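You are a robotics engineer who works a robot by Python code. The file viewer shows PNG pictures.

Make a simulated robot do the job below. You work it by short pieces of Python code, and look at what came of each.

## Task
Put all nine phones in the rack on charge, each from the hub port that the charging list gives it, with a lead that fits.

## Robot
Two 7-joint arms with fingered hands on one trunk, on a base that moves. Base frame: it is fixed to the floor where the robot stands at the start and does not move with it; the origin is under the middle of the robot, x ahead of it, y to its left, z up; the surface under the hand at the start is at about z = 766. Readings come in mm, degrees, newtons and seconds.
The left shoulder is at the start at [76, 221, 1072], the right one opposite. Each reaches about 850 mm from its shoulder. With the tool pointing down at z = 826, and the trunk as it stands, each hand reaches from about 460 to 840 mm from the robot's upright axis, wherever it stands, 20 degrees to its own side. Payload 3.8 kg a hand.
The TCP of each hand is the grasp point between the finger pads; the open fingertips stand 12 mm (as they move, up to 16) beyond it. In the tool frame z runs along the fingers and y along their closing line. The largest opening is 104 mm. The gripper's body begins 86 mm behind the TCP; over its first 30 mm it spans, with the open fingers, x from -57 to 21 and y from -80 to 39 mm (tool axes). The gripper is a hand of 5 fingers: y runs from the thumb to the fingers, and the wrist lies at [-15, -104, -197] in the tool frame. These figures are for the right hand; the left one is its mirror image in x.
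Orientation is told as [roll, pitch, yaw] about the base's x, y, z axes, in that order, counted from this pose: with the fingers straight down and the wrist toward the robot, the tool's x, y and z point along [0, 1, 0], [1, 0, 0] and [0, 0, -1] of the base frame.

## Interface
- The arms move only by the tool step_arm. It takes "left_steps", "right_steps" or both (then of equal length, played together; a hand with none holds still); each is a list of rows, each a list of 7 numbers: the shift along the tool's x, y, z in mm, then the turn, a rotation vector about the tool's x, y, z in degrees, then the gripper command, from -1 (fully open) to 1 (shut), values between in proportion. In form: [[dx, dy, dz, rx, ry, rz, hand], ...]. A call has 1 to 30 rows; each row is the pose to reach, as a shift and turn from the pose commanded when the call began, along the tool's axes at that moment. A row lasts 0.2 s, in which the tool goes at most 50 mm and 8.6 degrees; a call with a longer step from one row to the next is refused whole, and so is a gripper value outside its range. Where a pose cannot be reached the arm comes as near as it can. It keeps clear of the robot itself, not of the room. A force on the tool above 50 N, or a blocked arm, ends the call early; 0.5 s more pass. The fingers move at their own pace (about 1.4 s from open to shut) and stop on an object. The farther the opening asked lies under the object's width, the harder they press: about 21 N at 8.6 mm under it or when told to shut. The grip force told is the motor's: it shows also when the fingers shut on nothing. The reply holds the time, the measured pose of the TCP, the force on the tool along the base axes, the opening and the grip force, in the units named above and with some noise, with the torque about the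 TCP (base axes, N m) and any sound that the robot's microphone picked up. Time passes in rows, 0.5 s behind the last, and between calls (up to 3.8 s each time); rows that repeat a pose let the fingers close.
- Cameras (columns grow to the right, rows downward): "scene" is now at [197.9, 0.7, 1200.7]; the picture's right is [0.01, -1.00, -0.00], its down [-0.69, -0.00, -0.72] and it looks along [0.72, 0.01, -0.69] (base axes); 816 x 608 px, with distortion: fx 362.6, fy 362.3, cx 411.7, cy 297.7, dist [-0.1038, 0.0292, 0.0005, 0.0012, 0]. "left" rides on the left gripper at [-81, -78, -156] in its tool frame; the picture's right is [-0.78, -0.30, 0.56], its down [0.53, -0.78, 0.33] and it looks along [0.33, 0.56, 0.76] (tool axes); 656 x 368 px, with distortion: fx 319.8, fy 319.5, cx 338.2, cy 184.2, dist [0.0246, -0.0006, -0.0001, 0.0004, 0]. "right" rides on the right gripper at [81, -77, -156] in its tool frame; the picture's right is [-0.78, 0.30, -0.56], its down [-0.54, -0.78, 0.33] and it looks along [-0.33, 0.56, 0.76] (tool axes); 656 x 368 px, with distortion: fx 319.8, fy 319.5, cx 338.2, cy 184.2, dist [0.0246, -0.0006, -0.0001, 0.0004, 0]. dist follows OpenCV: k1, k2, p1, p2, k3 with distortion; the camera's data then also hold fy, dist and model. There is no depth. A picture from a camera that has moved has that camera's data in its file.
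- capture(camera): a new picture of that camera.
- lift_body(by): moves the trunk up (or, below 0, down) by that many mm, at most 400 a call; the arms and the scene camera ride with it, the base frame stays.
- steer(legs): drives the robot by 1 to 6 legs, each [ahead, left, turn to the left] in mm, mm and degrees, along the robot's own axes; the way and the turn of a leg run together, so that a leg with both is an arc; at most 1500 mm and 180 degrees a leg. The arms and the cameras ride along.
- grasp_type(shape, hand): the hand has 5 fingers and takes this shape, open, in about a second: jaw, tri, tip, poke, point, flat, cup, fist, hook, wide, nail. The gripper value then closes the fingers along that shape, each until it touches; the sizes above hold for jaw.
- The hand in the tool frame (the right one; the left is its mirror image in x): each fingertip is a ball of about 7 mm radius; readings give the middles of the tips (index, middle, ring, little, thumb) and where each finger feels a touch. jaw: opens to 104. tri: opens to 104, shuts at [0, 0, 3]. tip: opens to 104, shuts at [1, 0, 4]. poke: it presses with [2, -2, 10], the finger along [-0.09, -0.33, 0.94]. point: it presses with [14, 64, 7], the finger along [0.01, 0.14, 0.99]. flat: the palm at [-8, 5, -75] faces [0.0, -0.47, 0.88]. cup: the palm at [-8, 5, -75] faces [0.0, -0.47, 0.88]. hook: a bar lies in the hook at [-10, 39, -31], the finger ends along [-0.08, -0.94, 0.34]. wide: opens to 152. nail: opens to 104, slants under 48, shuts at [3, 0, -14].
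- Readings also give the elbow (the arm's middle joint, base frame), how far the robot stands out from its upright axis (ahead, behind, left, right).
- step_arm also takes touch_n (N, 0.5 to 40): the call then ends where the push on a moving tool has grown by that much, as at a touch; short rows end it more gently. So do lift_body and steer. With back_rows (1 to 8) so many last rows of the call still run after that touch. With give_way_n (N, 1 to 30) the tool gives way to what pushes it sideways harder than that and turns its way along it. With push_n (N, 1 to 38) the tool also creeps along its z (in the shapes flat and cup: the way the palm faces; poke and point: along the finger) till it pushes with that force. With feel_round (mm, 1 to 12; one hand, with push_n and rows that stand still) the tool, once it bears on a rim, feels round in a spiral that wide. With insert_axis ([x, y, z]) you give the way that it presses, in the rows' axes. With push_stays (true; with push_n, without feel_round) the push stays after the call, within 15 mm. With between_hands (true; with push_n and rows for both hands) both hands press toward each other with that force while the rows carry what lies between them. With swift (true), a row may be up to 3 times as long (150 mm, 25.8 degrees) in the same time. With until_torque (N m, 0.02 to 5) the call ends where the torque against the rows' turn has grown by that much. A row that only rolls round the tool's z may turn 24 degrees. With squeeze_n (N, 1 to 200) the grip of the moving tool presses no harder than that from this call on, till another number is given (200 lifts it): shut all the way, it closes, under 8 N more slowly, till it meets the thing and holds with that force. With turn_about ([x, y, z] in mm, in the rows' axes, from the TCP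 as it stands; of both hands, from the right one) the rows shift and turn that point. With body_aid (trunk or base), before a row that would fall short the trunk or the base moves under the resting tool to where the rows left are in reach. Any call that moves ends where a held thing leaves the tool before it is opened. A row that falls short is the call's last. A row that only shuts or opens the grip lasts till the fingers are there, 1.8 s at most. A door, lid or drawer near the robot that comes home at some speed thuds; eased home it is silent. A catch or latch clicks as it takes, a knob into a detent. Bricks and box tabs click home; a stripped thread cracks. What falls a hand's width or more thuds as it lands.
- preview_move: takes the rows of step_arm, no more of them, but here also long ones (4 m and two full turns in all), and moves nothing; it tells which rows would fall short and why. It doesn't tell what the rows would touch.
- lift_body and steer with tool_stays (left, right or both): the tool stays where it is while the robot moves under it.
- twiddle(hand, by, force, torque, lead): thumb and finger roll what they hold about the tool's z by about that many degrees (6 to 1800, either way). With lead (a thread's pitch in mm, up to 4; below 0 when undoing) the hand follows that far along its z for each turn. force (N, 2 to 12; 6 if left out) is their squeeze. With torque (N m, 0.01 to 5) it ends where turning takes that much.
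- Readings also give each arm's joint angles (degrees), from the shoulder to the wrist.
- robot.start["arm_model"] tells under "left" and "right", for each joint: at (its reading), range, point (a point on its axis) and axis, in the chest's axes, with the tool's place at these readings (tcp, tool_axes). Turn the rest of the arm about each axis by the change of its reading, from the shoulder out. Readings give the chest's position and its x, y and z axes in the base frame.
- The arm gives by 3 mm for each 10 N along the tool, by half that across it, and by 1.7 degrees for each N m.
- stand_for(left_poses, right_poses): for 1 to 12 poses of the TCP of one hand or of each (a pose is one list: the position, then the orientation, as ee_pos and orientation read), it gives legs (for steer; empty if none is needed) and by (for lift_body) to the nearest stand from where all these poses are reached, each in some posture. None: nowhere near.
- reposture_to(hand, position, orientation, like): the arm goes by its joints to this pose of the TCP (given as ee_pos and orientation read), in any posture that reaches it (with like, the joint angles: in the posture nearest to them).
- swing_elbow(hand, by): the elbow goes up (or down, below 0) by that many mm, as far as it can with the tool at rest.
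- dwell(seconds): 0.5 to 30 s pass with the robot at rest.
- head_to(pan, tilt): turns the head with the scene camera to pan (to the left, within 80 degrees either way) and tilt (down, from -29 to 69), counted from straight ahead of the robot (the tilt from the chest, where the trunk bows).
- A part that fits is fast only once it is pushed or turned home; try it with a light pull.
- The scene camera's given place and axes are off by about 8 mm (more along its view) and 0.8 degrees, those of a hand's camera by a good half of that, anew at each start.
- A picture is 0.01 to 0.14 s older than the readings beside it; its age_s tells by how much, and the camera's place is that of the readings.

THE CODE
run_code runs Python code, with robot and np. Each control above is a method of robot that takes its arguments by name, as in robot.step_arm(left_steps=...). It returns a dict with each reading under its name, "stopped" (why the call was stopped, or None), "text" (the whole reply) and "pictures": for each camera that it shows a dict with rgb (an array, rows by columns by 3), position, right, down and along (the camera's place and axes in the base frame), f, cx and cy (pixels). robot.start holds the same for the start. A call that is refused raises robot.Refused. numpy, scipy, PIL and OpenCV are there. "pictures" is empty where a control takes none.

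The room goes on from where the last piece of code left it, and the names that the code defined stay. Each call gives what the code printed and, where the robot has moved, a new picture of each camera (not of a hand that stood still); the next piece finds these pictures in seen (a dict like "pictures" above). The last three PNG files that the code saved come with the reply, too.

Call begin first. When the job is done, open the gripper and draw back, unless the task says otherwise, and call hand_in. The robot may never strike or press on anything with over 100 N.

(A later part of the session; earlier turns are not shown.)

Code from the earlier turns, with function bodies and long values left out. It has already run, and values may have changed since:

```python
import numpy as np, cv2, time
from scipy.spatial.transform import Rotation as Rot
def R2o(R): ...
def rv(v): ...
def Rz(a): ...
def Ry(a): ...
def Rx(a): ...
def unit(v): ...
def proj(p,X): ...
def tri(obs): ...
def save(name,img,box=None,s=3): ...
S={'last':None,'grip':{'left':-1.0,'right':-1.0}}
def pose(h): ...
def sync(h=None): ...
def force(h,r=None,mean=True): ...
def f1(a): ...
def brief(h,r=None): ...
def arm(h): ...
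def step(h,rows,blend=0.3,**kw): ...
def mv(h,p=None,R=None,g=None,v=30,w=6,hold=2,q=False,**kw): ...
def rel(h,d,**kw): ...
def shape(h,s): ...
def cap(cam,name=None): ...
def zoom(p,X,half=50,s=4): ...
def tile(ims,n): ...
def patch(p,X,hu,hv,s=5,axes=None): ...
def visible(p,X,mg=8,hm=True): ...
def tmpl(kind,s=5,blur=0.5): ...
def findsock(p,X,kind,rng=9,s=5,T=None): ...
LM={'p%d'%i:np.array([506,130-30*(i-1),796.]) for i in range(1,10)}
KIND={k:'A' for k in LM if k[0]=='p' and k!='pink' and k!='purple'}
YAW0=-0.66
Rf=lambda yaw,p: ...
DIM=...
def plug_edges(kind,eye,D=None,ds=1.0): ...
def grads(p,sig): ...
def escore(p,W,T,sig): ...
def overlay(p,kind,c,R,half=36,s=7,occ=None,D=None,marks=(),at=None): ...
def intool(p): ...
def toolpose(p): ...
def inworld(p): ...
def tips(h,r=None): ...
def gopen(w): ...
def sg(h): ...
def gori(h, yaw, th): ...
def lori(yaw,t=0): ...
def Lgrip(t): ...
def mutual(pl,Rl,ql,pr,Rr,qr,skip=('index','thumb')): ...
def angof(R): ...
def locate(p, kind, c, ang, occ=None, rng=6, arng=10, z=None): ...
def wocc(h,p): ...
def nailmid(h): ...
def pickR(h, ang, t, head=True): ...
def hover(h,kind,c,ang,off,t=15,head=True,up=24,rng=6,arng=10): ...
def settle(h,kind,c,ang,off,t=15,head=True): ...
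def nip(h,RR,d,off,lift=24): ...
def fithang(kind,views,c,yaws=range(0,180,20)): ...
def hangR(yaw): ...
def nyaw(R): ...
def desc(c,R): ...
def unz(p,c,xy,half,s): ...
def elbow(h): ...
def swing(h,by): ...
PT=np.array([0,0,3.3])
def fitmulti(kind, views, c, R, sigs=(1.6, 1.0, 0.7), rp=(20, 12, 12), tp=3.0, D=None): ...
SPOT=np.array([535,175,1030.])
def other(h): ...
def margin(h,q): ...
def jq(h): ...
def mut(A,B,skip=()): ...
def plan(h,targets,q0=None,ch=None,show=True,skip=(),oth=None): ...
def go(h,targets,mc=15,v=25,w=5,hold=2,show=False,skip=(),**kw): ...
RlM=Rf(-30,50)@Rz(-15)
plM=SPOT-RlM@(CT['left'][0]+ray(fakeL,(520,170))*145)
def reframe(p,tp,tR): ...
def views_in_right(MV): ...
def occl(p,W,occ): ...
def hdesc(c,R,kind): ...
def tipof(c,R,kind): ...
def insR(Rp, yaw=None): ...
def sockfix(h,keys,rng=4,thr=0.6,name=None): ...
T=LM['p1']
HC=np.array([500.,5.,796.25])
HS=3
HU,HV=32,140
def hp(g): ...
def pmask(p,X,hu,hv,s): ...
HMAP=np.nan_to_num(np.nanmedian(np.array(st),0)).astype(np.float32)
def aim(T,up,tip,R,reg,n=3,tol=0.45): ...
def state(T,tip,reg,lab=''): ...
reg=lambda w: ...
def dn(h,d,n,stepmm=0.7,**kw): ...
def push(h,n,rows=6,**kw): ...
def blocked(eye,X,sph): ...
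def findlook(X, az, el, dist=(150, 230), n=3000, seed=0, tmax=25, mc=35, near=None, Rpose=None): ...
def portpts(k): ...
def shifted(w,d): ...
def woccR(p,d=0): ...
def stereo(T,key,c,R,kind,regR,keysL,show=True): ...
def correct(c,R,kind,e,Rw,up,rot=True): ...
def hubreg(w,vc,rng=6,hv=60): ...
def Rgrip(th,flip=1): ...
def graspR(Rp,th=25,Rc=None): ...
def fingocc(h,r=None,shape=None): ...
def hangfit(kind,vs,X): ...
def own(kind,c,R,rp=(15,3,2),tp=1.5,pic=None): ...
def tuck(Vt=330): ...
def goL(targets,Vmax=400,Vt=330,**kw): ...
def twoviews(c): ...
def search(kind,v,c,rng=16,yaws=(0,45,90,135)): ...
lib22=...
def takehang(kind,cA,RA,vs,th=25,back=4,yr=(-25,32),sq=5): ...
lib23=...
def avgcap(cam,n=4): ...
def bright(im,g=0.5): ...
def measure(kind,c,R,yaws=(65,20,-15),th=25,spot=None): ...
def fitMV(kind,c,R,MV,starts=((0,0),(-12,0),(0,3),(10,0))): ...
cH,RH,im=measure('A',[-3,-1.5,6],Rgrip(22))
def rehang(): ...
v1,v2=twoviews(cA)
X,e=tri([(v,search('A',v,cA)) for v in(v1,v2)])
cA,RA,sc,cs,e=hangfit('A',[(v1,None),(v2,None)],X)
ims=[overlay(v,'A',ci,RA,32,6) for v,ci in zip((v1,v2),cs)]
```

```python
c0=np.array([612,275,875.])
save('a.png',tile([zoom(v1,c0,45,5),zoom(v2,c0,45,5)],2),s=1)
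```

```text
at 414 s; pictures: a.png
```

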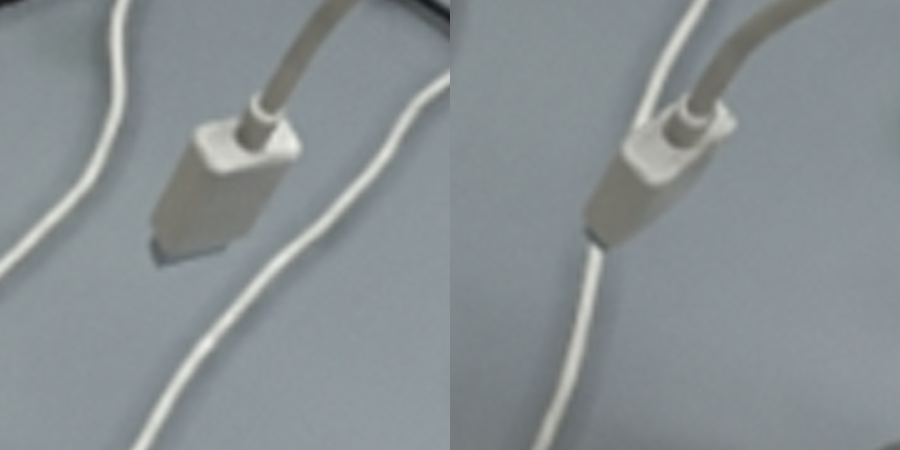

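```python
lib24 = r'''
def scoremap(p,W,T,sig,rng):
    uv=proj(p,W); t2=proj(p,W+T*0.5)-uv; ln=np.linalg.norm(t2,axis=1); n=np.c_[-t2[:,1],t2[:,0]]/(ln[:,None]+1e-9); w=ln/ln.sum()
    key=('dir',sig)
    if key not in p:
        gx,gy=grads(p,sig); A=np.arange(12)*np.pi/12
        p[key]=np.pad(np.stack([np.log1p(np.sqrt(((gx*np.cos(a)+gy*np.sin(a))**2).mean(2))/3) for a in A]),((0,0),(80,80),(80,80))).astype(np.float32)
    G=p[key]; k=np.round((np.arctan2(n[:,1],n[:,0])%np.pi)/(np.pi/12)).astype(int)%12; u=np.round(uv).astype(int)+80; M=np.zeros((2*rng+1,2*rng+1),np.float32)
    for (x,y),kk,ww in zip(u,k,w):
        if rng<=y<G.shape[1]-rng and rng<=x<G.shape[2]-rng: M+=ww*G[kk,y-rng:y+rng+1,x-rng:x+rng+1]
    return M
def findplug(kind,vs,c,Rs,rng=14,ds=1.25,sig=1.2,top=3,fit=True,rp=(15,8,8)):
    # search a cube round c and a list of orientations, in all views together
    g=np.arange(-rng,rng+.01,ds); Gd=np.stack(np.meshgrid(g,g,g,indexing='ij'),-1).reshape(-1,3)+c; idx=[]
    for p,occ in vs:
        d=np.round(proj(p,Gd)-proj(p,c)).astype(int); r=min(78,int(np.abs(d).max())); idx.append((r,np.clip(d,-r,r)+r))
    out=[]
    for R in Rs:
        s=0
        for (p,occ),(r,d) in zip(vs,idx):
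            pts,tan,pid=plug_edges(kind,R.T@(p['position']-c),ds=1.2); W=pts@R.T+c; k=occl(p,W,occ)
            if k.sum()>5: s=s+scoremap(p,W[k],tan[k]@R.T,sig,r)[d[:,1],d[:,0]]*k.mean()**0.3
        i=np.argmax(s); out.append((s[i]/len(vs),Gd[i],R))
    out.sort(key=lambda o:-o[0])
    return max([fitmulti(kind,vs,o[1],o[2],sigs=(1.3,0.8),rp=rp) for o in out[:top]],key=lambda o:o[2])
def hangRs(kind,tm=30):
    return [rv([a,b,0])@hangR(y) for a in range(-tm,tm+1,10) for b in range(-tm,tm+1,10) if np.hypot(a,b)<=tm+2 for y in([0] if kind=='B' else range(0,180,15))]
def takehang(kind,cA,RA,vs,th=20,back=3,yr=(-25,32),sq=5):
    a=RA[:,0]; up=Rot.align_vectors([a],[[0,0,-1.]])[0].as_matrix(); y=nyaw(up.T@RA); yc=float(np.clip(y,*yr)) if kind!='B' else 0.0
    Rg=up@gori('right',yc,-th); gp=cA-a*back
    go('right',(gp-Rg@PT-Rg@[28,0,10],Rg),mc=8,v=10,hold=4)
    v3=inworld(cap('right')); X,RA,sc,cs,e=fitmulti(kind,[(v,None) for v in list(vs)+[v3]],cA,RA); print(desc(X,RA),'%.2f'%sc,np.array(e))
    gp=cs[-1]-RA[:,0]*back+unit(X-v3['position'])*((X-cs[-1])@unit(X-v3['position']))
    go('right',(gp-Rg@PT,Rg),mc=8,v=6,hold=4)
    c=cap('right'); v4=inworld(c); tp,tR=toolpose(c)
    X4,R4,sc,_,_=fitmulti(kind,[(v4,wocc('right',c))],gp+RA[:,0]*back,RA); e=(X4-R4[:,0]*back)-(tp+tR@PT); print('off',f1(tR.T@e),'yaw mismatch %.0f'%(y-yc))
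    if np.linalg.norm(e)>1.0: rel('right',e,q=True,v=5,hold=3)
    step('right',[[0,0,0,0,0,0,1]]*6,squeeze_n=sq); brief('right')
    return ownsearch(kind,th,back)
def ownsearch(kind,th,back,pic=None):
    p=pic or cap('right'); v=(intool(p),fingocc('right',p['rd'])); Rh=Rgrip(th); i,t=tips('right',p['rd']); c=(i+t)/2+Rh[:,0]*back
    Rs=[Rgrip(th+d)@Rx(tw) for d in(-10,0,10) for tw in([0] if kind=='B' else range(-30,31,10))]
    X,R2,sc,cs,e=findplug(kind,[v],c,Rs,rng=3,ds=0.75,rp=(15,5,3)); d=unit(X-v[0]['position']); X=X+d*(c[1]-X[1])/d[1]
    print(hdesc(X,R2,kind),'sc %.2f'%sc,'tips',f1(i),f1(t),'gf',p['rd']['right_gripper_force'])
    return X,R2,overlay(v[0],kind,X,R2,24,8,v[1])
'''
open('lib24.py','w').write(lib24); exec(lib24)
t0=time.time(); cA,RA,sc,cs,e=findplug('A',[(v1,None),(v2,None)],c0,hangRs('A')); print(desc(cA,RA),sc,e,time.time()-t0)
save('a.png',tile([overlay(v,'A',ci,RA,32,6) for v,ci in zip((v1,v2),cs)],2),s=1)
```

```text
c [627.7 280.2 877.8] axis [ 0.56  0.18 -0.81] normal yaw 80.6 0.8992292099387837 [0.11723770152045353, 0.13131591706646972] 5.912857294082642
at 414 s; pictures: a.png
```

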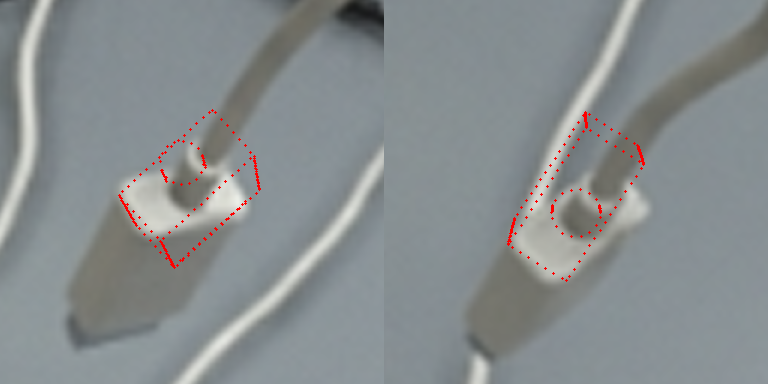

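```python
lib25 = r'''
def plen(p,W,T): return np.linalg.norm(proj(p,W+T*0.5)-proj(p,W),axis=1).sum()*2
def findplug(kind,vs,c,Rs,rng=14,ds=1.25,sig=1.2,top=4,rp=(15,8,8),b=0.45):
    c=np.array(c,float); g=np.arange(-rng,rng+.01,ds); Gd=np.stack(np.meshgrid(g,g,g,indexing='ij'),-1).reshape(-1,3)+c; idx=[]
    for p,occ in vs:
        d=np.round(proj(p,Gd)-proj(p,c)).astype(int); r=max(1,min(78,int(np.abs(d).max()))); idx.append((r,np.clip(d,-r,r)+r))
    def vis(p,occ,c,R):
        pts,tan,pid=plug_edges(kind,R.T@(p['position']-c),ds=1.2); W=pts@R.T+c; k=occl(p,W,occ); return W[k],tan[k]@R.T
    out=[]
    for R in Rs:
        s=np.zeros(len(Gd))
        for (p,occ),(r,d) in zip(vs,idx):
            W,T=vis(p,occ,c,R)
            if len(W)>5: s=s+(scoremap(p,W,T,sig,r)[d[:,1],d[:,0]]-b)*plen(p,W,T)
        i=np.argmax(s); out.append((s[i],Gd[i],R))
    out.sort(key=lambda o:-o[0]); res=[]
    for o in out[:top]:
        f=fitmulti(kind,vs,o[1],o[2],sigs=(1.3,0.8),rp=rp); tot=0
        for (p,occ),ci in zip(vs,f[3]):
            W,T=vis(p,occ,ci,f[1])
            if len(W)>5: tot+=(escore(p,W,T,0.8)/len(W)-b)*plen(p,W,T)
        res.append((tot,f))
    return max(res,key=lambda o:o[0])[1]
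'''
open('lib25.py','w').write(lib25); exec(lib25)
t0=time.time(); cA,RA,sc,cs,e=findplug('A',[(v1,None),(v2,None)],c0,hangRs('A')); print(desc(cA,RA),sc,e,time.time()-t0)
save('a.png',tile([overlay(v,'A',ci,RA,32,6) for v,ci in zip((v1,v2),cs)],2),s=1)
```

```text
c [620.6 280.5 872.8] axis [-0.03  0.26 -0.96] normal yaw 62.7 0.9923220416433189 [0.13742985360994145, 0.1546463875313765] 7.296289682388306
at 414 s; pictures: a.png
```

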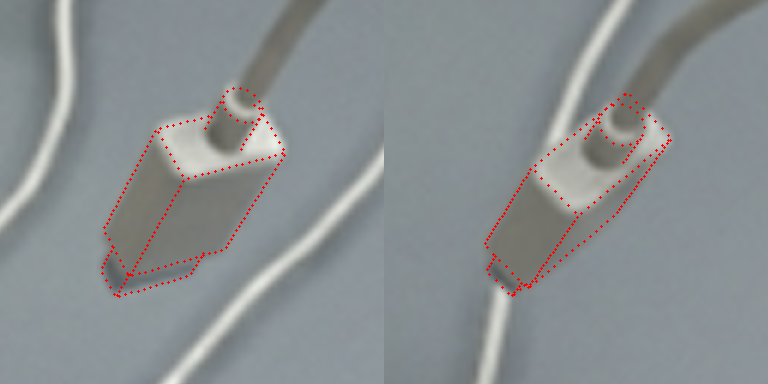

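```python
lib26 = r'''
def takehang(kind,cA,RA,vs,th=20,back=3,sq=5):
    a=RA[:,0]; up=Rot.align_vectors([a],[[0,0,-1.]])[0].as_matrix(); y=nyaw(up.T@RA) if kind!='B' else 0.0; gp=cA-a*back
    if y<-60: y+=180
    for yc in np.linspace(y,5,9):
        Rg=up@gori('right',yc,-th); ok,w,q=plan('right',[(gp-Rg@PT-Rg@[28,0,10],Rg),(gp-Rg@PT,Rg)],show=False)
        if ok and w>=10 and q[3]>28: break
    go('right',(gp-Rg@PT-Rg@[28,0,10],Rg),mc=8,v=10,hold=4)
    v3=inworld(cap('right')); X,RA,sc,cs,e=fitmulti(kind,[(v,None) for v in list(vs)+[v3]],cA,RA); print(desc(X,RA),'%.2f'%sc,np.array(e))
    gp=cs[-1]-RA[:,0]*back+unit(X-v3['position'])*((X-cs[-1])@unit(X-v3['position']))
    go('right',(gp-Rg@PT,Rg),mc=8,v=6,hold=4)
    c=cap('right'); v4=inworld(c); tp,tR=toolpose(c)
    X4,R4,sc,_,_=findplug(kind,[(v4,wocc('right',c))],gp+RA[:,0]*back,[RA],rng=4,top=1); d=unit(X4-v4['position']); X4=X4+d*((gp+RA[:,0]*back-X4)@d)
    e=(X4-R4[:,0]*back)-(tp+tR@PT); print('off',f1(tR.T@e),'yaw mismatch %.0f'%(y-yc))
    if np.linalg.norm(e)>1.0: rel('right',e,q=True,v=5,hold=3)
    step('right',[[0,0,0,0,0,0,1]]*6,squeeze_n=sq); brief('right')
    return ownsearch(kind,th,back)
def gripoff(c,R):
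    i,t=tips('right'); return R.T@((i+t)/2-c)*[1,np.sign(R[0,1]),1]
def reseat(kind,c,R,th=20,back=3,sq=5):
    o=gripoff(c,R); d=(c-R[:,0]*back)-PT; d[1]=0
    step('right',[[0,0,0,0,0,0,gopen(DIM[kind]['H']+9)]]*3,squeeze_n=sq)
    p=cap('right'); v=(intool(p),fingocc('right',p['rd'])); X,R2,sc,_,_=findplug(kind,[v],c,[R,R@Rx(15),R@Rx(-15)],rng=3,top=2); u=unit(X-v[0]['position']); X=X+u*((c-X)@u)
    d=(X-R2[:,0]*back)-PT; print('reseat by',f1(d),hdesc(X,R2,kind))
    rel('right',pose('right')[1]@d,q=True,v=4,hold=3)
    step('right',[[0,0,0,0,0,0,1]]*6,squeeze_n=sq); return ownsearch(kind,th,back)
'''
open('lib26.py','w').write(lib26); exec(lib26)
cH,RH,im=takehang('A',cA,RA,(v1,v2)); ims=[im]; print(gripoff(cH,RH))
step('right',[[0,0,0,0,0,0,1]]*12,squeeze_n=8); cH,RH,im=own('A',cH,RH); ims.append(im); print(gripoff(cH,RH),S['last']['right_touch'])
save('a.png',tile(ims,4),s=1)
```

```text
c [622.0 280.6 870.8] axis [-0.03  0.26 -0.96] normal yaw 60.5 0.96 [0.95 0.53 1.5 ]
off [2.1 -1.6 0.3] yaw mismatch 59
R p [622.5 280.5 875.9] o [35.1 0.6 5.1] F [0.1 -0.0 0.1] gap 0.0 gf 4.8 {"right joints allow a turn about the tool's z of": [40.0, -70.0], 'stopped in row 4 (right hand)': 'the held thing left the tool; the commanded pose is now the measured one'} STOP stopped in row 4 (right hand): the held thing left the tool; the commanded pose is now the measured one
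c [2.9 -0.8 -9.2] tip [0.3 5.1 9.6] theta 7.8 lean 17.2 twist -19.0 sc 1.09 tips [1.6 5.8 3.6] [-0.1 -7.4 2.8] gf 4.8
[12.02  0.84 -3.66]
c [2.9 -0.0 -9.6] tip [1.5 5.6 9.4] theta 4.1 lean 16.5 twist -23.8 sc 0.92 tips [2.7 3.9 3.2] [-8.4 -2.1 -58.3] [0.4 -6.0 3.7] gf 7.8
Traceback (most recent call last):
  File "code84", line 31, in <module>
    step('right',[[0,0,0,0,0,0,1]]*12,squeeze_n=8); cH,RH,im=own('A',cH,RH); ims.append(im); print(gripoff(cH,RH),S['last']['right_touch'])
                                                                                                                  ~~~~~~~~~^^^^^^^^^^^^^^^
KeyError: 'right_touch'
at 426 s; pictures: scene, right
```

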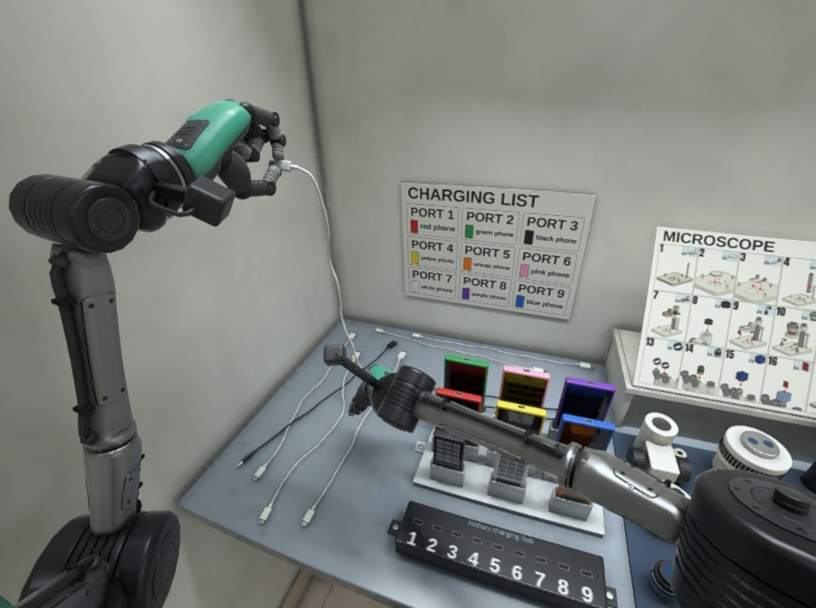

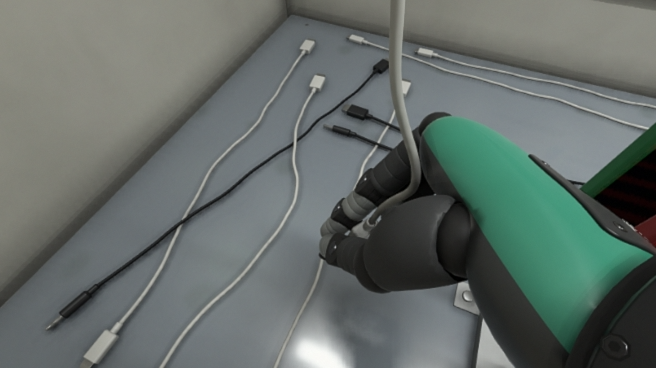

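```python
mv('right',g=0.3,hold=4,q=True,squeeze_n=200)
go('right',([560,215,930],gori('right',10,-25)),v=12)
go('right',([470,170,980],gori('right',15,-25)),v=20)
HANG=(np.array([545,320,1380.]),Rf(0,75))
goL(HANG,v=12,w=4,show=True); arm('left')
c0=np.array([548,270,968.]); v1,v2=twoviews(c0)
cA,RA,sc,cs,e=findplug('A',[(v1,None),(v2,None)],c0,hangRs('A'),rng=20,ds=1.5); print(desc(cA,RA),sc,e)
save('a.png',tile([overlay(v,'A',ci,RA,32,6) for v,ci in zip((v1,v2),cs)],2),s=1)
```

```text
[545.0 320.0 1380.0] q [ 39  27  24 142  32 -68   8] e3/3 el [ 304  364 1005] elbow-wallL:88 cam-o.cam:110 upper-wallL:126 
   left q [38.8, 26.9, 24.5, 142.5, 31.8, -68.2, 8.5] elbow [303.3 363.0 1006.2] chest [97.1 0.2 1203.3]
c [560.0 276.3 984.8] axis [ 0.05  0.27 -0.96] normal yaw 58.5 1.0711680080191937 [0.8236689318932037, 0.9312609733586827]
at 442 s; pictures: scene, right, left, a.png
```

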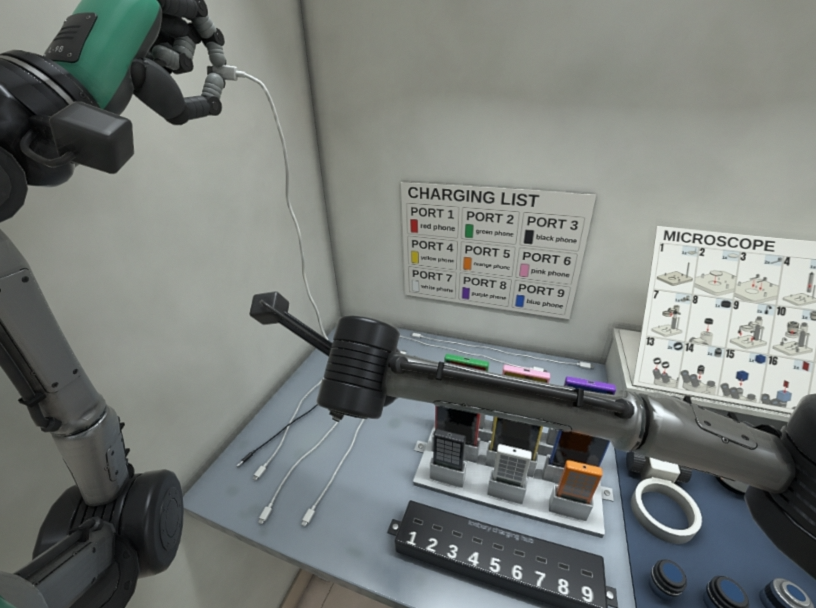

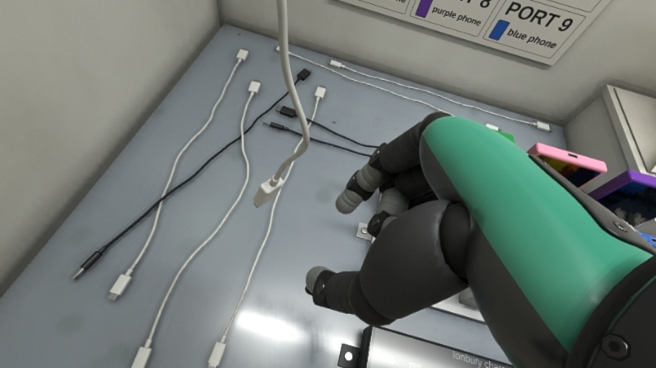

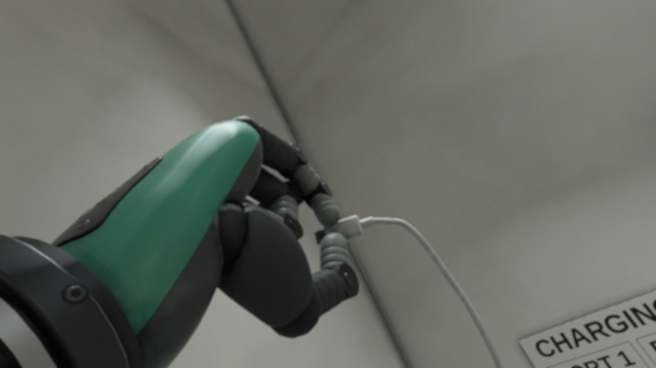

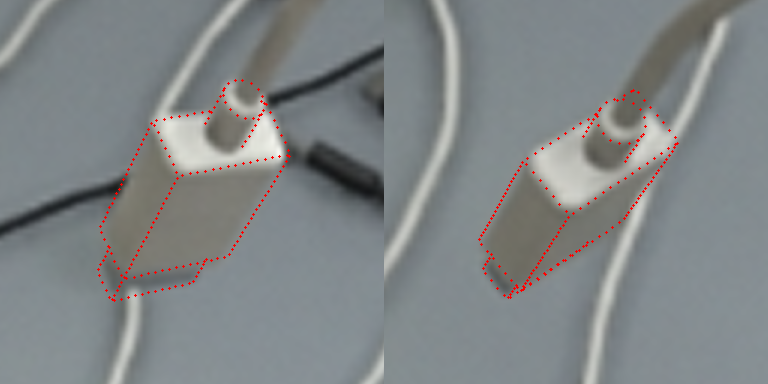

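```python
lib26=lib26.replace("    go('right',(gp-Rg@PT-Rg@[28,0,10],Rg),mc=8,v=10,hold=4)\n","    if abs(y-yc)>22: raise RuntimeError('yaw %.0f out of reach, best %.0f'%(y,yc))\n    go('right',(gp-Rg@PT-Rg@[28,0,10],Rg),mc=8,v=10,hold=4)\n")
open('lib26.py','w').write(lib26); exec(lib26)
cH,RH,im=takehang('A',cA,RA,(v1,v2)); ims=[im]; print(gripoff(cH,RH))
step('right',[[0,0,0,0,0,0,1]]*12,squeeze_n=8); cH,RH,im=own('A',cH,RH); ims.append(im); print(gripoff(cH,RH),S['last'].get('right_touch'))
save('a.png',tile(ims,4),s=1)
```

```text
c [561.3 276.4 981.7] axis [ 0.04  0.27 -0.96] normal yaw 58.6 1.04 [2.09 1.37 3.29]
off [1.5 -0.2 0.2] yaw mismatch 0
R p [560.1 273.8 987.2] o [25.8 -14.6 58.7] F [0.2 -0.1 0.1] gap 3.7 gf 4.8 {'right_touch': [[1.3, 3.5, 3.7], None, None, None, [0.3, -3.3, 3.3]], "right joints allow a turn about the tool's z of": [90.0, -50.0]} 
c [-5.1 0.6 11.0] tip [-12.2 -0.2 29.6] theta 20.9 lean -2.0 twist -6.8 sc 1.35 tips [1.0 9.3 3.8] [0.1 -8.2 3.6] gf 4.8
[-8.85  2.65 -0.  ]
c [-4.8 0.7 11.1] tip [-11.7 0.1 29.8] theta 20.3 lean -1.7 twist -7.3 sc 1.25 tips [1.0 9.3 3.8] [-8.9 -2.1 -57.4] [0.1 -8.2 3.6] gf 7.9
[-8.8   2.46 -0.07] [[1.1, 3.6, 4.3], None, None, None, [0.3, -4.8, 3.4]]
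at 456 s; pictures: scene, right, a.png
```

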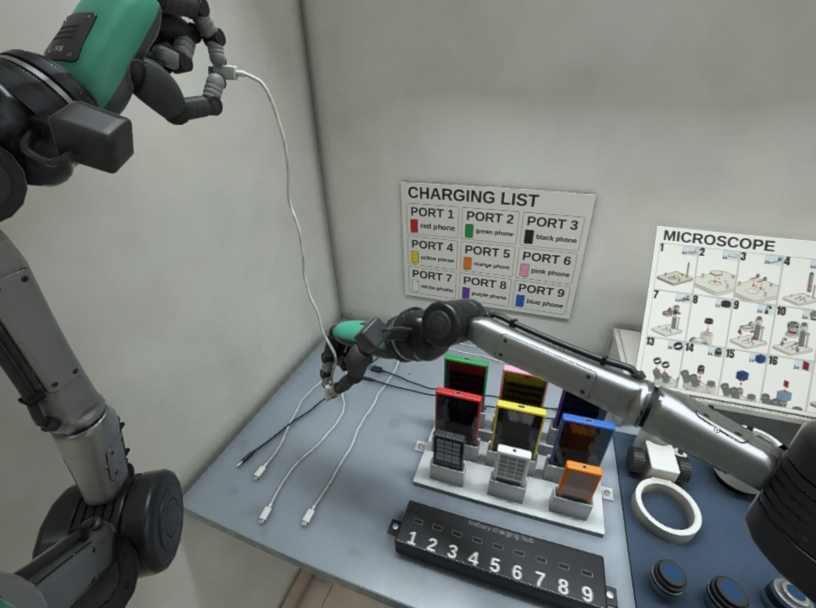

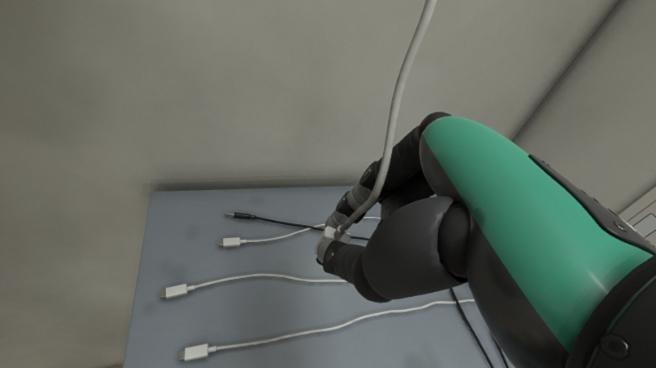

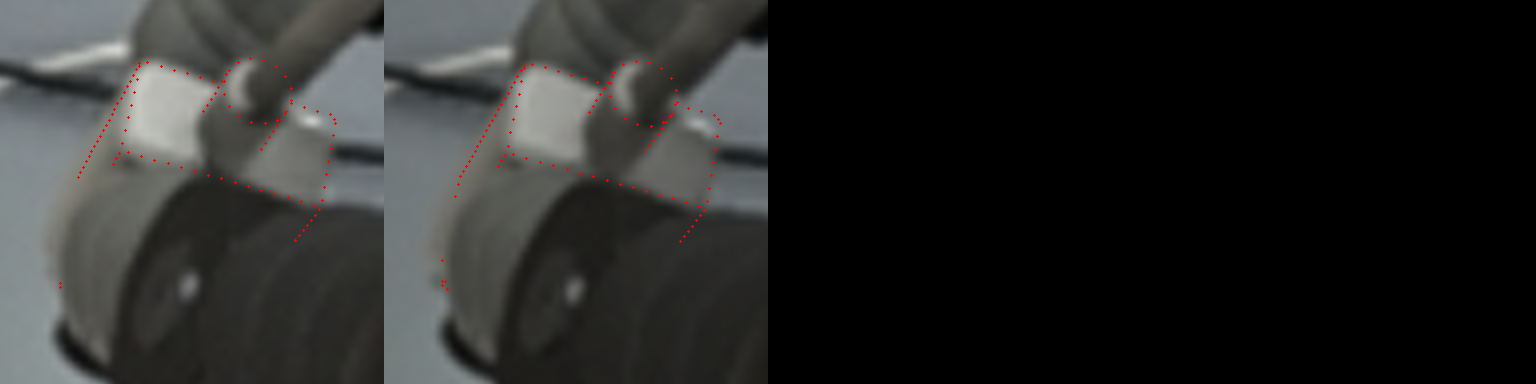

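```python
s=avgcap('scene'); r=cap('right'); tp,tR=toolpose(r); i,t=tips('right')
save('a.png',overlay(s,'A',tp+tR@cH,tR@RH,28,10,marks=[tp+tR@i,tp+tR@t]),s=1)
```

```text
at 456 s; pictures: a.png
```

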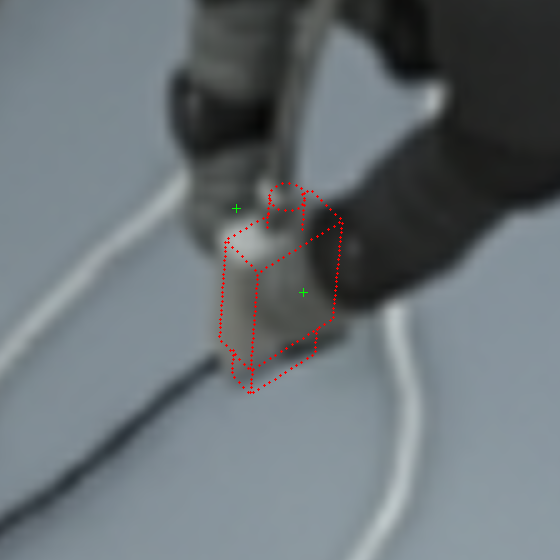

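```python
cH=np.array([-4.0,-0.2,9.3]); tipH=tipof(cH,RH,'A'); Ri=insR(RH); print(R2o(Ri))
go('right',([540,200,1010],gori('right',40,-22)),v=12)
goL(([600,340,1290],Rf(0,65)),v=15,w=4)
go('right',([520,140,960],gori('right',15,-22)),v=15)
goL([([630,345,1180],Rf(0,55)),([630,330,1080],Rf(-15,50))],v=15,w=4)
go('right',(T+[0,0,14]-Ri@tipH,Ri),v=15,mc=10)
res=findlook(T+[0,0,8],(100,125),(12,30),dist=(185,225),n=14000,mc=40)
for x in res[:3]: print(f1(x[1]),f1(R2o(x[2])),np.round(x[3]).astype(int),*x[4:])
x=res[0]; LOOK1=(x[1],x[2])
goL([((pose('left')[0]+x[1])/2+[0,20,0],Rot.from_matrix([pose('left')[1],x[2]]).mean().as_matrix()),LOOK1],v=12,w=3,hold=3)
lib27 = r'''
def shifted(w,d): q=dict(w); q['position']=w['position']-d; return q
def woccR(p,d=0):
    o=wocc('right',p); o[:,:3]-=d; return o
def portpts(k):
    hu,hv={'A':(3.3,7.1),'C':(2.3,5.2),'B':(2.5,2.5)}[KIND[k]]
    return [LM[k]+Rz(YAW0)@[a*hu,b*hv,0] for a in(-1,1) for b in(-1,1)]
def hubreg(w,vc,rng=6,hv=60):
    vc=float(np.clip(round(vc-20),HC[1]-HV+hv,HC[1]+HV-hv)); j0=int(round((HC[1]+HV-(vc+hv))*HS)); T=HMAP[int(12*HS):int(58*HS),j0:j0+2*hv*HS]
    Xc=np.array([HC[0]+HU-35,vc,HC[2]]); g=hp(patch(w,Xc,23+rng,hv+rng,HS)); m=pmask(w,Xc,23+rng,hv+rng,HS).astype(np.float32)
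    g=(np.tanh(g/1.5)*m).astype(np.float32); T=np.tanh(T/1.5).astype(np.float32); M=cv2.matchTemplate(g,T,cv2.TM_CCORR)
    i,j=np.unravel_index(M.argmax(),M.shape); gg=g[i:i+T.shape[0],j:j+T.shape[1]]; mm=m[i:i+T.shape[0],j:j+T.shape[1]]
    sc=float((gg*T).sum()/np.sqrt((gg*gg).sum()*(mm*T*T).sum()+1e-6))
    if i in(0,M.shape[0]-1) or j in(0,M.shape[1]-1) or sc<0.25: raise RuntimeError('hub registration failed %.2f'%sc)
    def sub(a,k): return 0.5*(a[k-1]-a[k+1])/(a[k-1]-2*a[k]+a[k+1])
    return np.array([rng-(i+sub(M[:,j],i))/HS,rng-(j+sub(M[i],j))/HS,0]),sc
def stereo(key,c,R,kind,regR,regL,wide=False):
    T=LM[key]; r=avgcap('right',2); l=avgcap('left',3); wr=inworld(r); wl=inworld(l); tp,tR=toolpose(r); d,sc=regR(wr)
    wl['rgb']=bright(wl['rgb'],0.6); dl,scl=regL(wl)
    wr=shifted(wr,d); wl=shifted(wl,dl); occ=woccR(r,d); c0=tp-d+tR@c; Rw=tR@R
    Rs=[Rw@Rx(a)@Rz(b)@Ry(g) for a in(([-12,0,12] if kind!='B' else [0]) if wide else [0]) for b in([-8,0,8] if wide else [0]) for g in ([-6,0,6] if wide else [0])]
    X,Rw,sc2,cs,e=findplug(kind,[(wr,occ),(wl,occ)],c0,Rs,rng=5 if wide else 3,ds=0.7,top=3 if wide else 1,rp=(12,6,6))
    cc,RR=tR.T@(X-(tp-d)),tR.T@Rw; err=tipof(X,Rw,kind)-T
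    print('tip-socket',f1(err),'tilt',f1(np.degrees(Rw[:2,0])),'yaw %.1f'%(nyaw(Rw)-YAW0),'| sc %.2f'%sc2,f1(e),'reg R',f1(d[:2]),'%.2f'%sc,'L',f1(dl[:2]),'%.2f'%scl,'|',hdesc(cc,RR,kind).replace('tip '+f1(tipof(cc,RR,kind)),''))
    return cc,RR,err,Rw,tile([overlay(wr,kind,cs[0],Rw,24,8,occ),overlay(wl,kind,cs[1],Rw,48,4,occ,marks=portpts(key),at=cs[1]+Rw[:,0]*6)],2)
def correct(c,R,kind,e,Rw,up,rot=True):
    p,Rc=pose('right'); tip=tipof(c,R,kind); Wt=p+Rc@tip
    if kind=='B': dR=Rot.align_vectors([[0,0,-1.]],[Rw[:,0]])[0].as_matrix()
    else: dR=min([hangR(YAW0+k)@Rw.T for k in(0,180)],key=lambda M:Rot.from_matrix(M).magnitude())
    if not rot or np.degrees(Rot.from_matrix(dR).magnitude())<2: dR=np.eye(3)
    Rn=dR@Rc; mv('right',Wt-e+[0,0,up]-Rn@tip,Rn,v=5,w=2,hold=3,q=True)
def dn(h,d,n,stepmm=0.7,**kw):
    p,R=pose(h); k=min(30,max(1,int(np.ceil(d/stepmm))))
    return step(h,[list(R.T@np.array([0,0,-d*(i+1)/k]))+[0,0,0,S['grip'][h]] for i in range(k)],touch_n=n,**kw)
def push(h,n,rows=6,**kw):
    p,R=pose(h); return step(h,[[0,0,0,0,0,0,S['grip'][h]]]*rows,push_n=n,insert_axis=[float(x) for x in R.T@np.array([0,0,-1.])],**kw)
def regports(keys):
    def f(w):
        D=[]
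        for k in keys:
            if visible(w,LM[k],6):
                Y,s_=findsock(w,LM[k],KIND[k],rng=4,T=tmpl(KIND[k],5,0.8))
                if s_>0.6: D.append((Y-LM[k],s_))
        if not D: return S.get('dl',np.zeros(3)),0
        D.sort(key=lambda x:-x[1]); S['dl']=D[0][0]; return D[0]
    return f
'''
open('lib27.py','w').write(lib27); exec(lib27)
regR=lambda w:hubreg(w,T[1]); regL=regports(['p1','p2'])
cH,RH,e3,Rw,im=stereo('p1',cH,RH,'A',regR,regL,wide=True); save('a.png',im,s=1)
```

```text
[20.33 -1.66 -7.98]
[582.3 201.2 825.6] [-35.9 -42.1 -12.3] [ -5  13  12  94 102 -51 -65] [546. 268.] 193 124 30 (90, 'thumb', 'o.index')
[607.9 194.2 844.8] [-8.4 -47.1 -43.1] [  3  20   7  90 104 -56 -80] [600. 218.] 188 115 30 (87, 'index', 'o.index')
[598.0 226.5 833.8] [18.9 -31.5 -55.9] [ -5  27   5 105  83 -44 -77] [555.  72.] 189 123 29 (88, 'index', 'o.index')
tip-socket [1.0 1.2 13.7] tilt [0.4 3.0] yaw -2.6 | sc 1.12 [0.5 0.7] reg R [-1.1 1.3] 0.86 L [-0.7 1.4] 0.89 | c [-3.8 -0.4 11.0]  theta 17.4 lean -1.6 twist -4.6
at 475 s; pictures: scene, right, left, a.png
```

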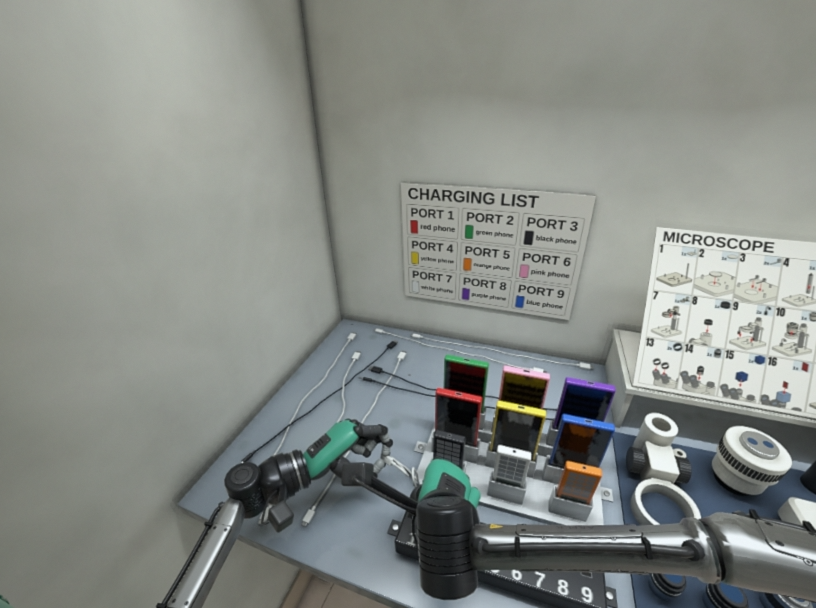

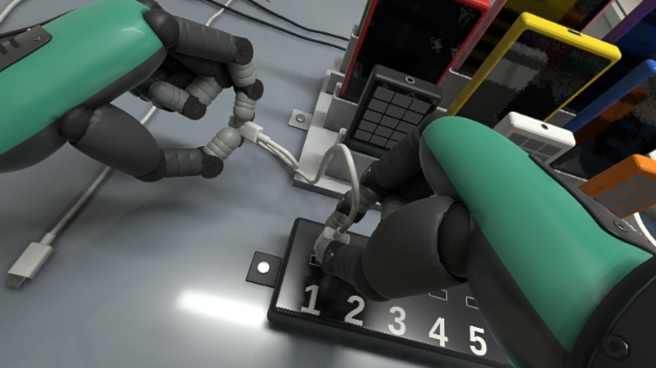

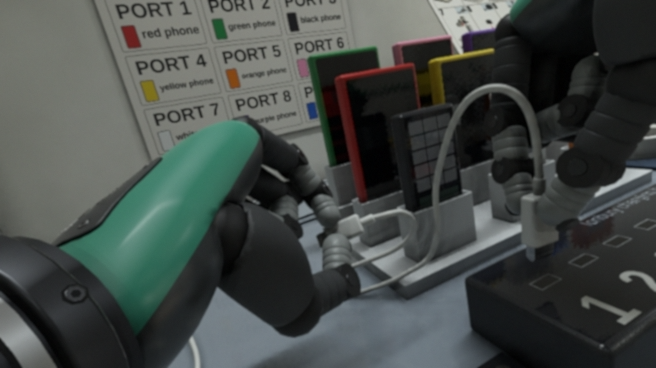

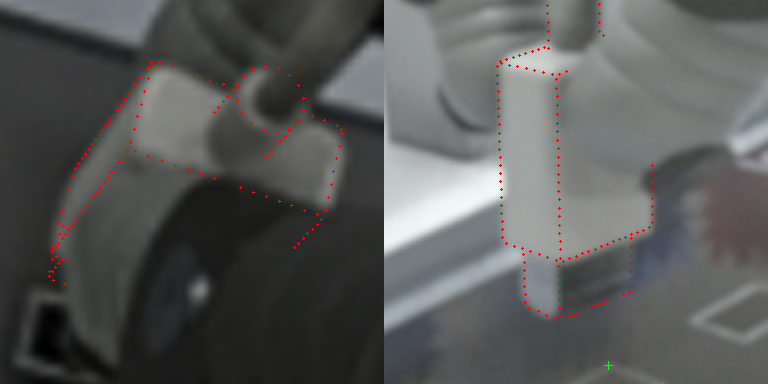

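```python
def servo(key,c,R,kind,e,Rw,regR,regL,up=2.5,n=5,tol=0.5):
    for it in range(n):
        correct(c,R,kind,e,Rw,up if np.linalg.norm(e[:2])<2.5 or it else up+2,rot=it<2); c,R,e,Rw,im=stereo(key,c,R,kind,regR,regL)
        if np.linalg.norm(e[:2])<tol and e[2]<up+2: break
    return c,R,e,Rw,im
cH,RH,e3,Rw,im=servo('p1',cH,RH,'A',e3,Rw,regR,regL); ims=[im[:,384:]]
r=dn('right',12,2.5,0.5); print(f1(force('right')),r['stopped'] is not None)
cH,RH,e3,Rw,im=stereo('p1',cH,RH,'A',regR,regL); ims.append(im[:,384:])
if e3[2]<-1.5:
  for n in [5,9]:
    r=push('right',n,rows=8); print(f1(force('right')),[ (k,r[k]) for k in r if 'sound' in k or 'hear' in k])
    cH,RH,e3,Rw,im=stereo('p1',cH,RH,'A',regR,regL); ims.append(im[:,384:])
save('a.png',tile(ims,4),s=1)
```

```text
tip-socket [0.7 -1.8 1.7] tilt [-1.4 0.3] yaw 2.6 | sc 1.20 [0.4 0.6] reg R [-1.9 1.5] 0.87 L [-0.8 1.4] 0.88 | c [-3.7 0.5 11.5]  theta 17.4 lean -3.2 twist -7.3
tip-socket [-0.1 -0.9 2.4] tilt [0.2 -1.3] yaw -2.1 | sc 1.18 [0.4 0.6] reg R [-1.3 0.3] 0.90 L [-0.7 1.5] 0.87 | c [-4.4 0.3 11.3]  theta 18.5 lean -2.8 twist -5.3
tip-socket [-2.1 1.5 2.7] tilt [-2.6 0.9] yaw -2.3 | sc 1.21 [0.1 0.1] reg R [-1.8 1.2] 0.88 L [-0.7 1.2] 0.88 | c [-3.6 -0.7 10.9]  theta 16.6 lean -5.9 twist -4.9
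tip-socket [1.4 0.4 2.7] tilt [-1.3 0.7] yaw -2.4 | sc 1.19 [0.4 0.6] reg R [-1.3 1.3] 0.90 L [-0.7 1.3] 0.89 | c [-3.9 -0.2 11.3]  theta 16.6 lean -4.6 twist -5.0
tip-socket [0.1 0.0 2.3] tilt [-2.0 0.4] yaw -1.8 | sc 1.20 [0.3 0.5] reg R [-1.0 0.8] 0.91 L [-0.7 1.3] 0.89 | c [-3.9 -0.4 11.2]  theta 17.0 lean -5.2 twist -5.5
[-0.7 0.1 0.8] True
tip-socket [-0.1 -0.2 -2.0] tilt [-0.5 -2.1] yaw -2.1 | sc 1.25 [0.0 0.0] reg R [-0.6 1.4] 0.91 L [-0.8 1.3] 0.73 | c [-4.1 -0.1 10.6]  theta 19.3 lean -3.5 twist -5.4
[-0.2 -0.0 4.0] []
tip-socket [0.5 -0.8 -2.1] tilt [1.5 -3.2] yaw -1.8 | sc 1.19 [0.2 0.3] reg R [-1.6 1.1] 0.91 L [-0.8 1.3] 0.00 | c [-3.9 0.0 9.8]  theta 20.3 lean -1.5 twist -5.7
[-0.2 0.6 7.1] []
tip-socket [-0.6 -0.5 -4.5] tilt [-1.5 -3.5] yaw -0.0 | sc 1.25 [0.0 0.1] reg R [-1.4 1.2] 0.90 L [-0.6 1.4] 0.62 | c [-3.4 -0.3 9.1]  theta 21.1 lean -4.5 twist -7.6
at 488 s; pictures: scene, right, a.png
```

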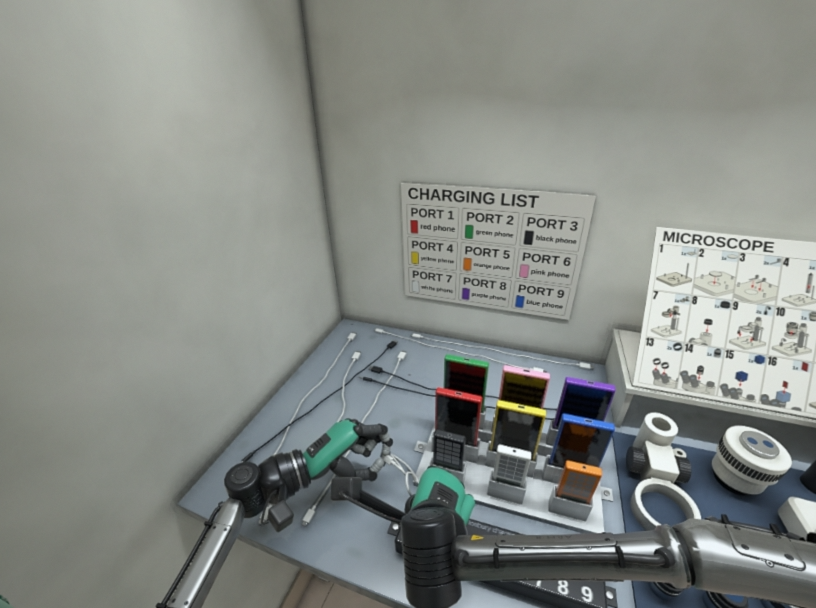

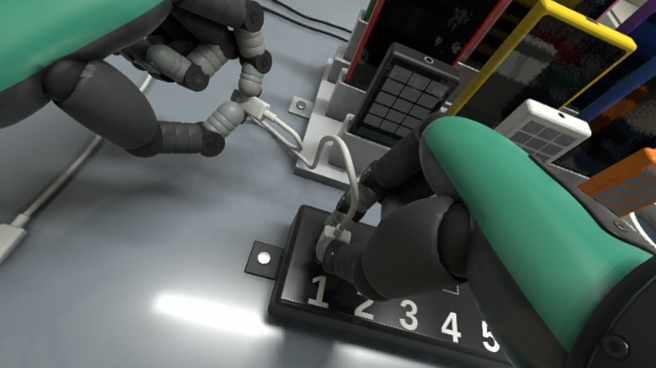

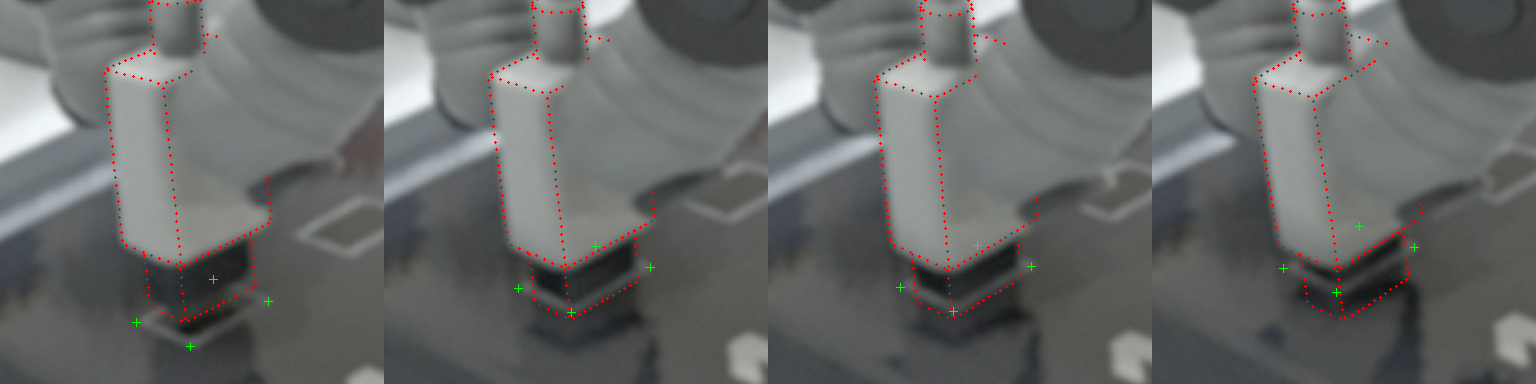

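```python
ims=[]
for n in [10,12]:
    r=push('right',n,rows=10); brief('right')
    cH,RH,e3,Rw,im=stereo('p1',cH,RH,'A',regR,regL); ims.append(im[:,384:])
save('a.png',tile(ims,2),s=1)
```

```text
R p [507.9 129.3 819.2] o [17.5 -3.3 -8.0] F [0.1 0.8 9.2] gap 4.2 gf 8.0 {'right_touch': [[0.8, 3.2, 4.4], None, None, None, [1.3, -4.1, 3.0]], "right joints allow a turn about the tool's z of": [100.0, -360.0]} 
tip-socket [-0.2 -0.6 -4.8] tilt [-1.1 -5.0] yaw -0.9 | sc 1.18 [0.2 0.3] reg R [-0.7 1.8] 0.91 L [0.2 0.5] 0.64 | c [-3.1 -0.1 8.3]  theta 22.6 lean -3.7 twist -6.8
R p [506.3 128.6 808.7] o [17.5 -3.3 -8.0] F [-0.3 0.8 7.4] gap 4.2 gf 7.8 {'right_touch': [[0.5, 5.0, 3.1], None, None, None, [0.6, -3.2, 3.4]], "right joints allow a turn about the tool's z of": [100.0, -360.0]} 
tip-socket [0.5 -2.0 -14.7] tilt [-1.8 -8.0] yaw -6.3 | sc 0.89 [0.3 0.5] reg R [-1.5 2.4] 0.86 L [0.2 0.5] 0.00 | c [-2.1 0.3 7.7]  theta 25.7 lean -4.0 twist -1.6
at 492 s; pictures: scene, right, a.png
```

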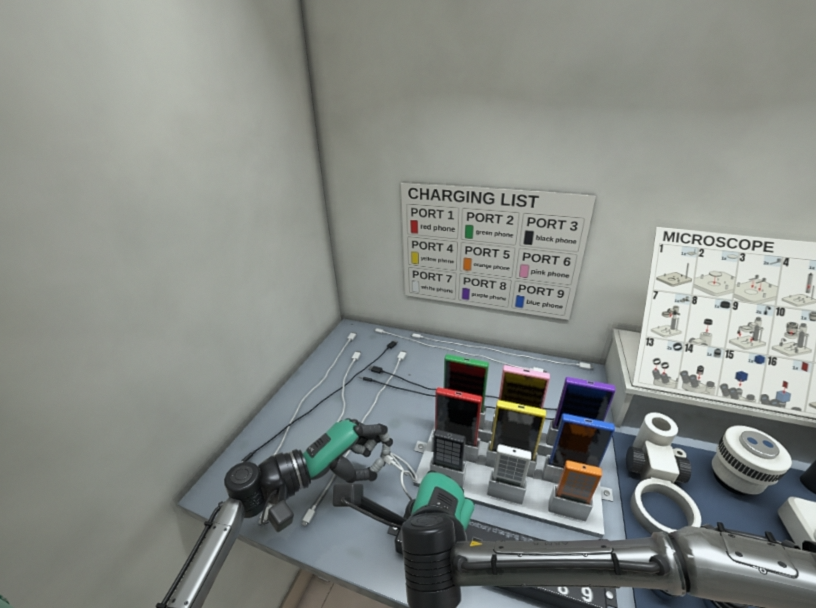

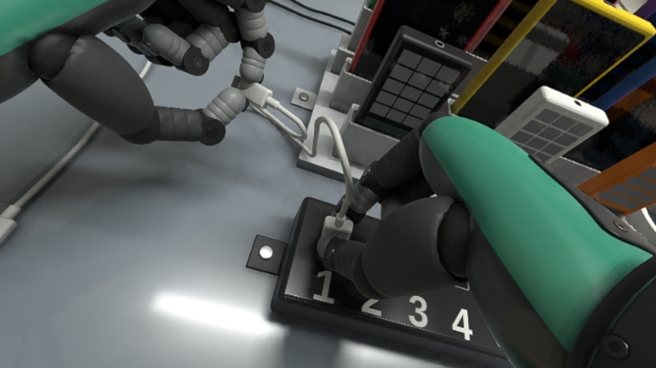

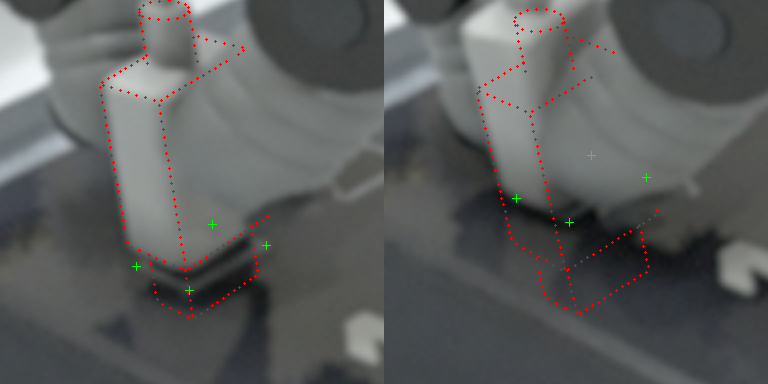

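```python
step('right',[[0,0,0,0,0,0,gopen(20)]]*3); brief('right')
rel('right',[0,0,6],v=3,q=True); sync('right'); brief('right')
rel('right',[0,-28,12],v=6,q=True)
def seated(key,kind,regR,regL,z0=-6):
    T=LM[key]; r=avgcap('right',2); l=avgcap('left',3); wr=inworld(r); wl=inworld(l); d,sc=regR(wr); wl['rgb']=bright(wl['rgb'],0.6); dl,scl=regL(wl)
    wr=shifted(wr,d); wl=shifted(wl,dl); occ=woccR(r,d); D=dict(DIM[kind]); c0=T+[0,0,D['L']/2+D['sl']+z0]
    X,Rw,sc2,cs,e=findplug(kind,[(wr,occ),(wl,occ)],c0,[hangR(YAW0)],rng=4,ds=0.7,top=1,rp=(8,5,5))
    print('body face above socket %.1f'%((X+Rw[:,0]*D['L']/2)[2]-T[2]),'off',f1((X-T)[:2]),'tilt',f1(np.degrees(Rw[:2,0])),'yaw %.1f'%(nyaw(Rw)-YAW0),'sc %.2f'%sc2,f1(e),'L',f1(dl),scl)
    return X,Rw,tile([overlay(wr,kind,cs[0],Rw,32,6,occ),overlay(wl,kind,cs[1],Rw,48,4,occ,marks=portpts(key)),zoom(wl,T,24,8)],3)
X,Rw,im=seated('p1','A',regR,regports(['p2'])); save('a.png',im,s=1)
```

```text
R p [506.3 128.8 809.1] o [17.5 -3.3 -8.0] F [0.1 0.1 0.3] gap 21.5 gf 0.1 {"right joints allow a turn about the tool's z of": [100.0, -360.0]} 
R p [505.9 129.4 810.2] o [17.1 -3.0 -8.1] F [0.2 0.2 0.5] gap 19.4 gf 0.1 {'right_touch': [None, None, None, None, [-5.8, -20.0, 12.4]], "right joints allow a turn about the tool's z of": [100.0, -360.0]} 
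   err 4.7 mm 0.5 deg
R p [505.9 129.4 810.2] o [17.1 -3.0 -8.1] F [0.2 0.2 0.5] gap 19.4 gf 0.1 {'right_touch': [None, None, None, None, [-5.8, -20.0, 12.4]], "right joints allow a turn about the tool's z of": [100.0, -360.0]} 
body face above socket 3.4 off [0.2 2.8] tilt [-2.2 -8.8] yaw 1.5 sc 1.25 [0.0 0.0] L [0.3 0.4 0.0] 0.8982105255126953
at 498 s; pictures: scene, right, a.png
```

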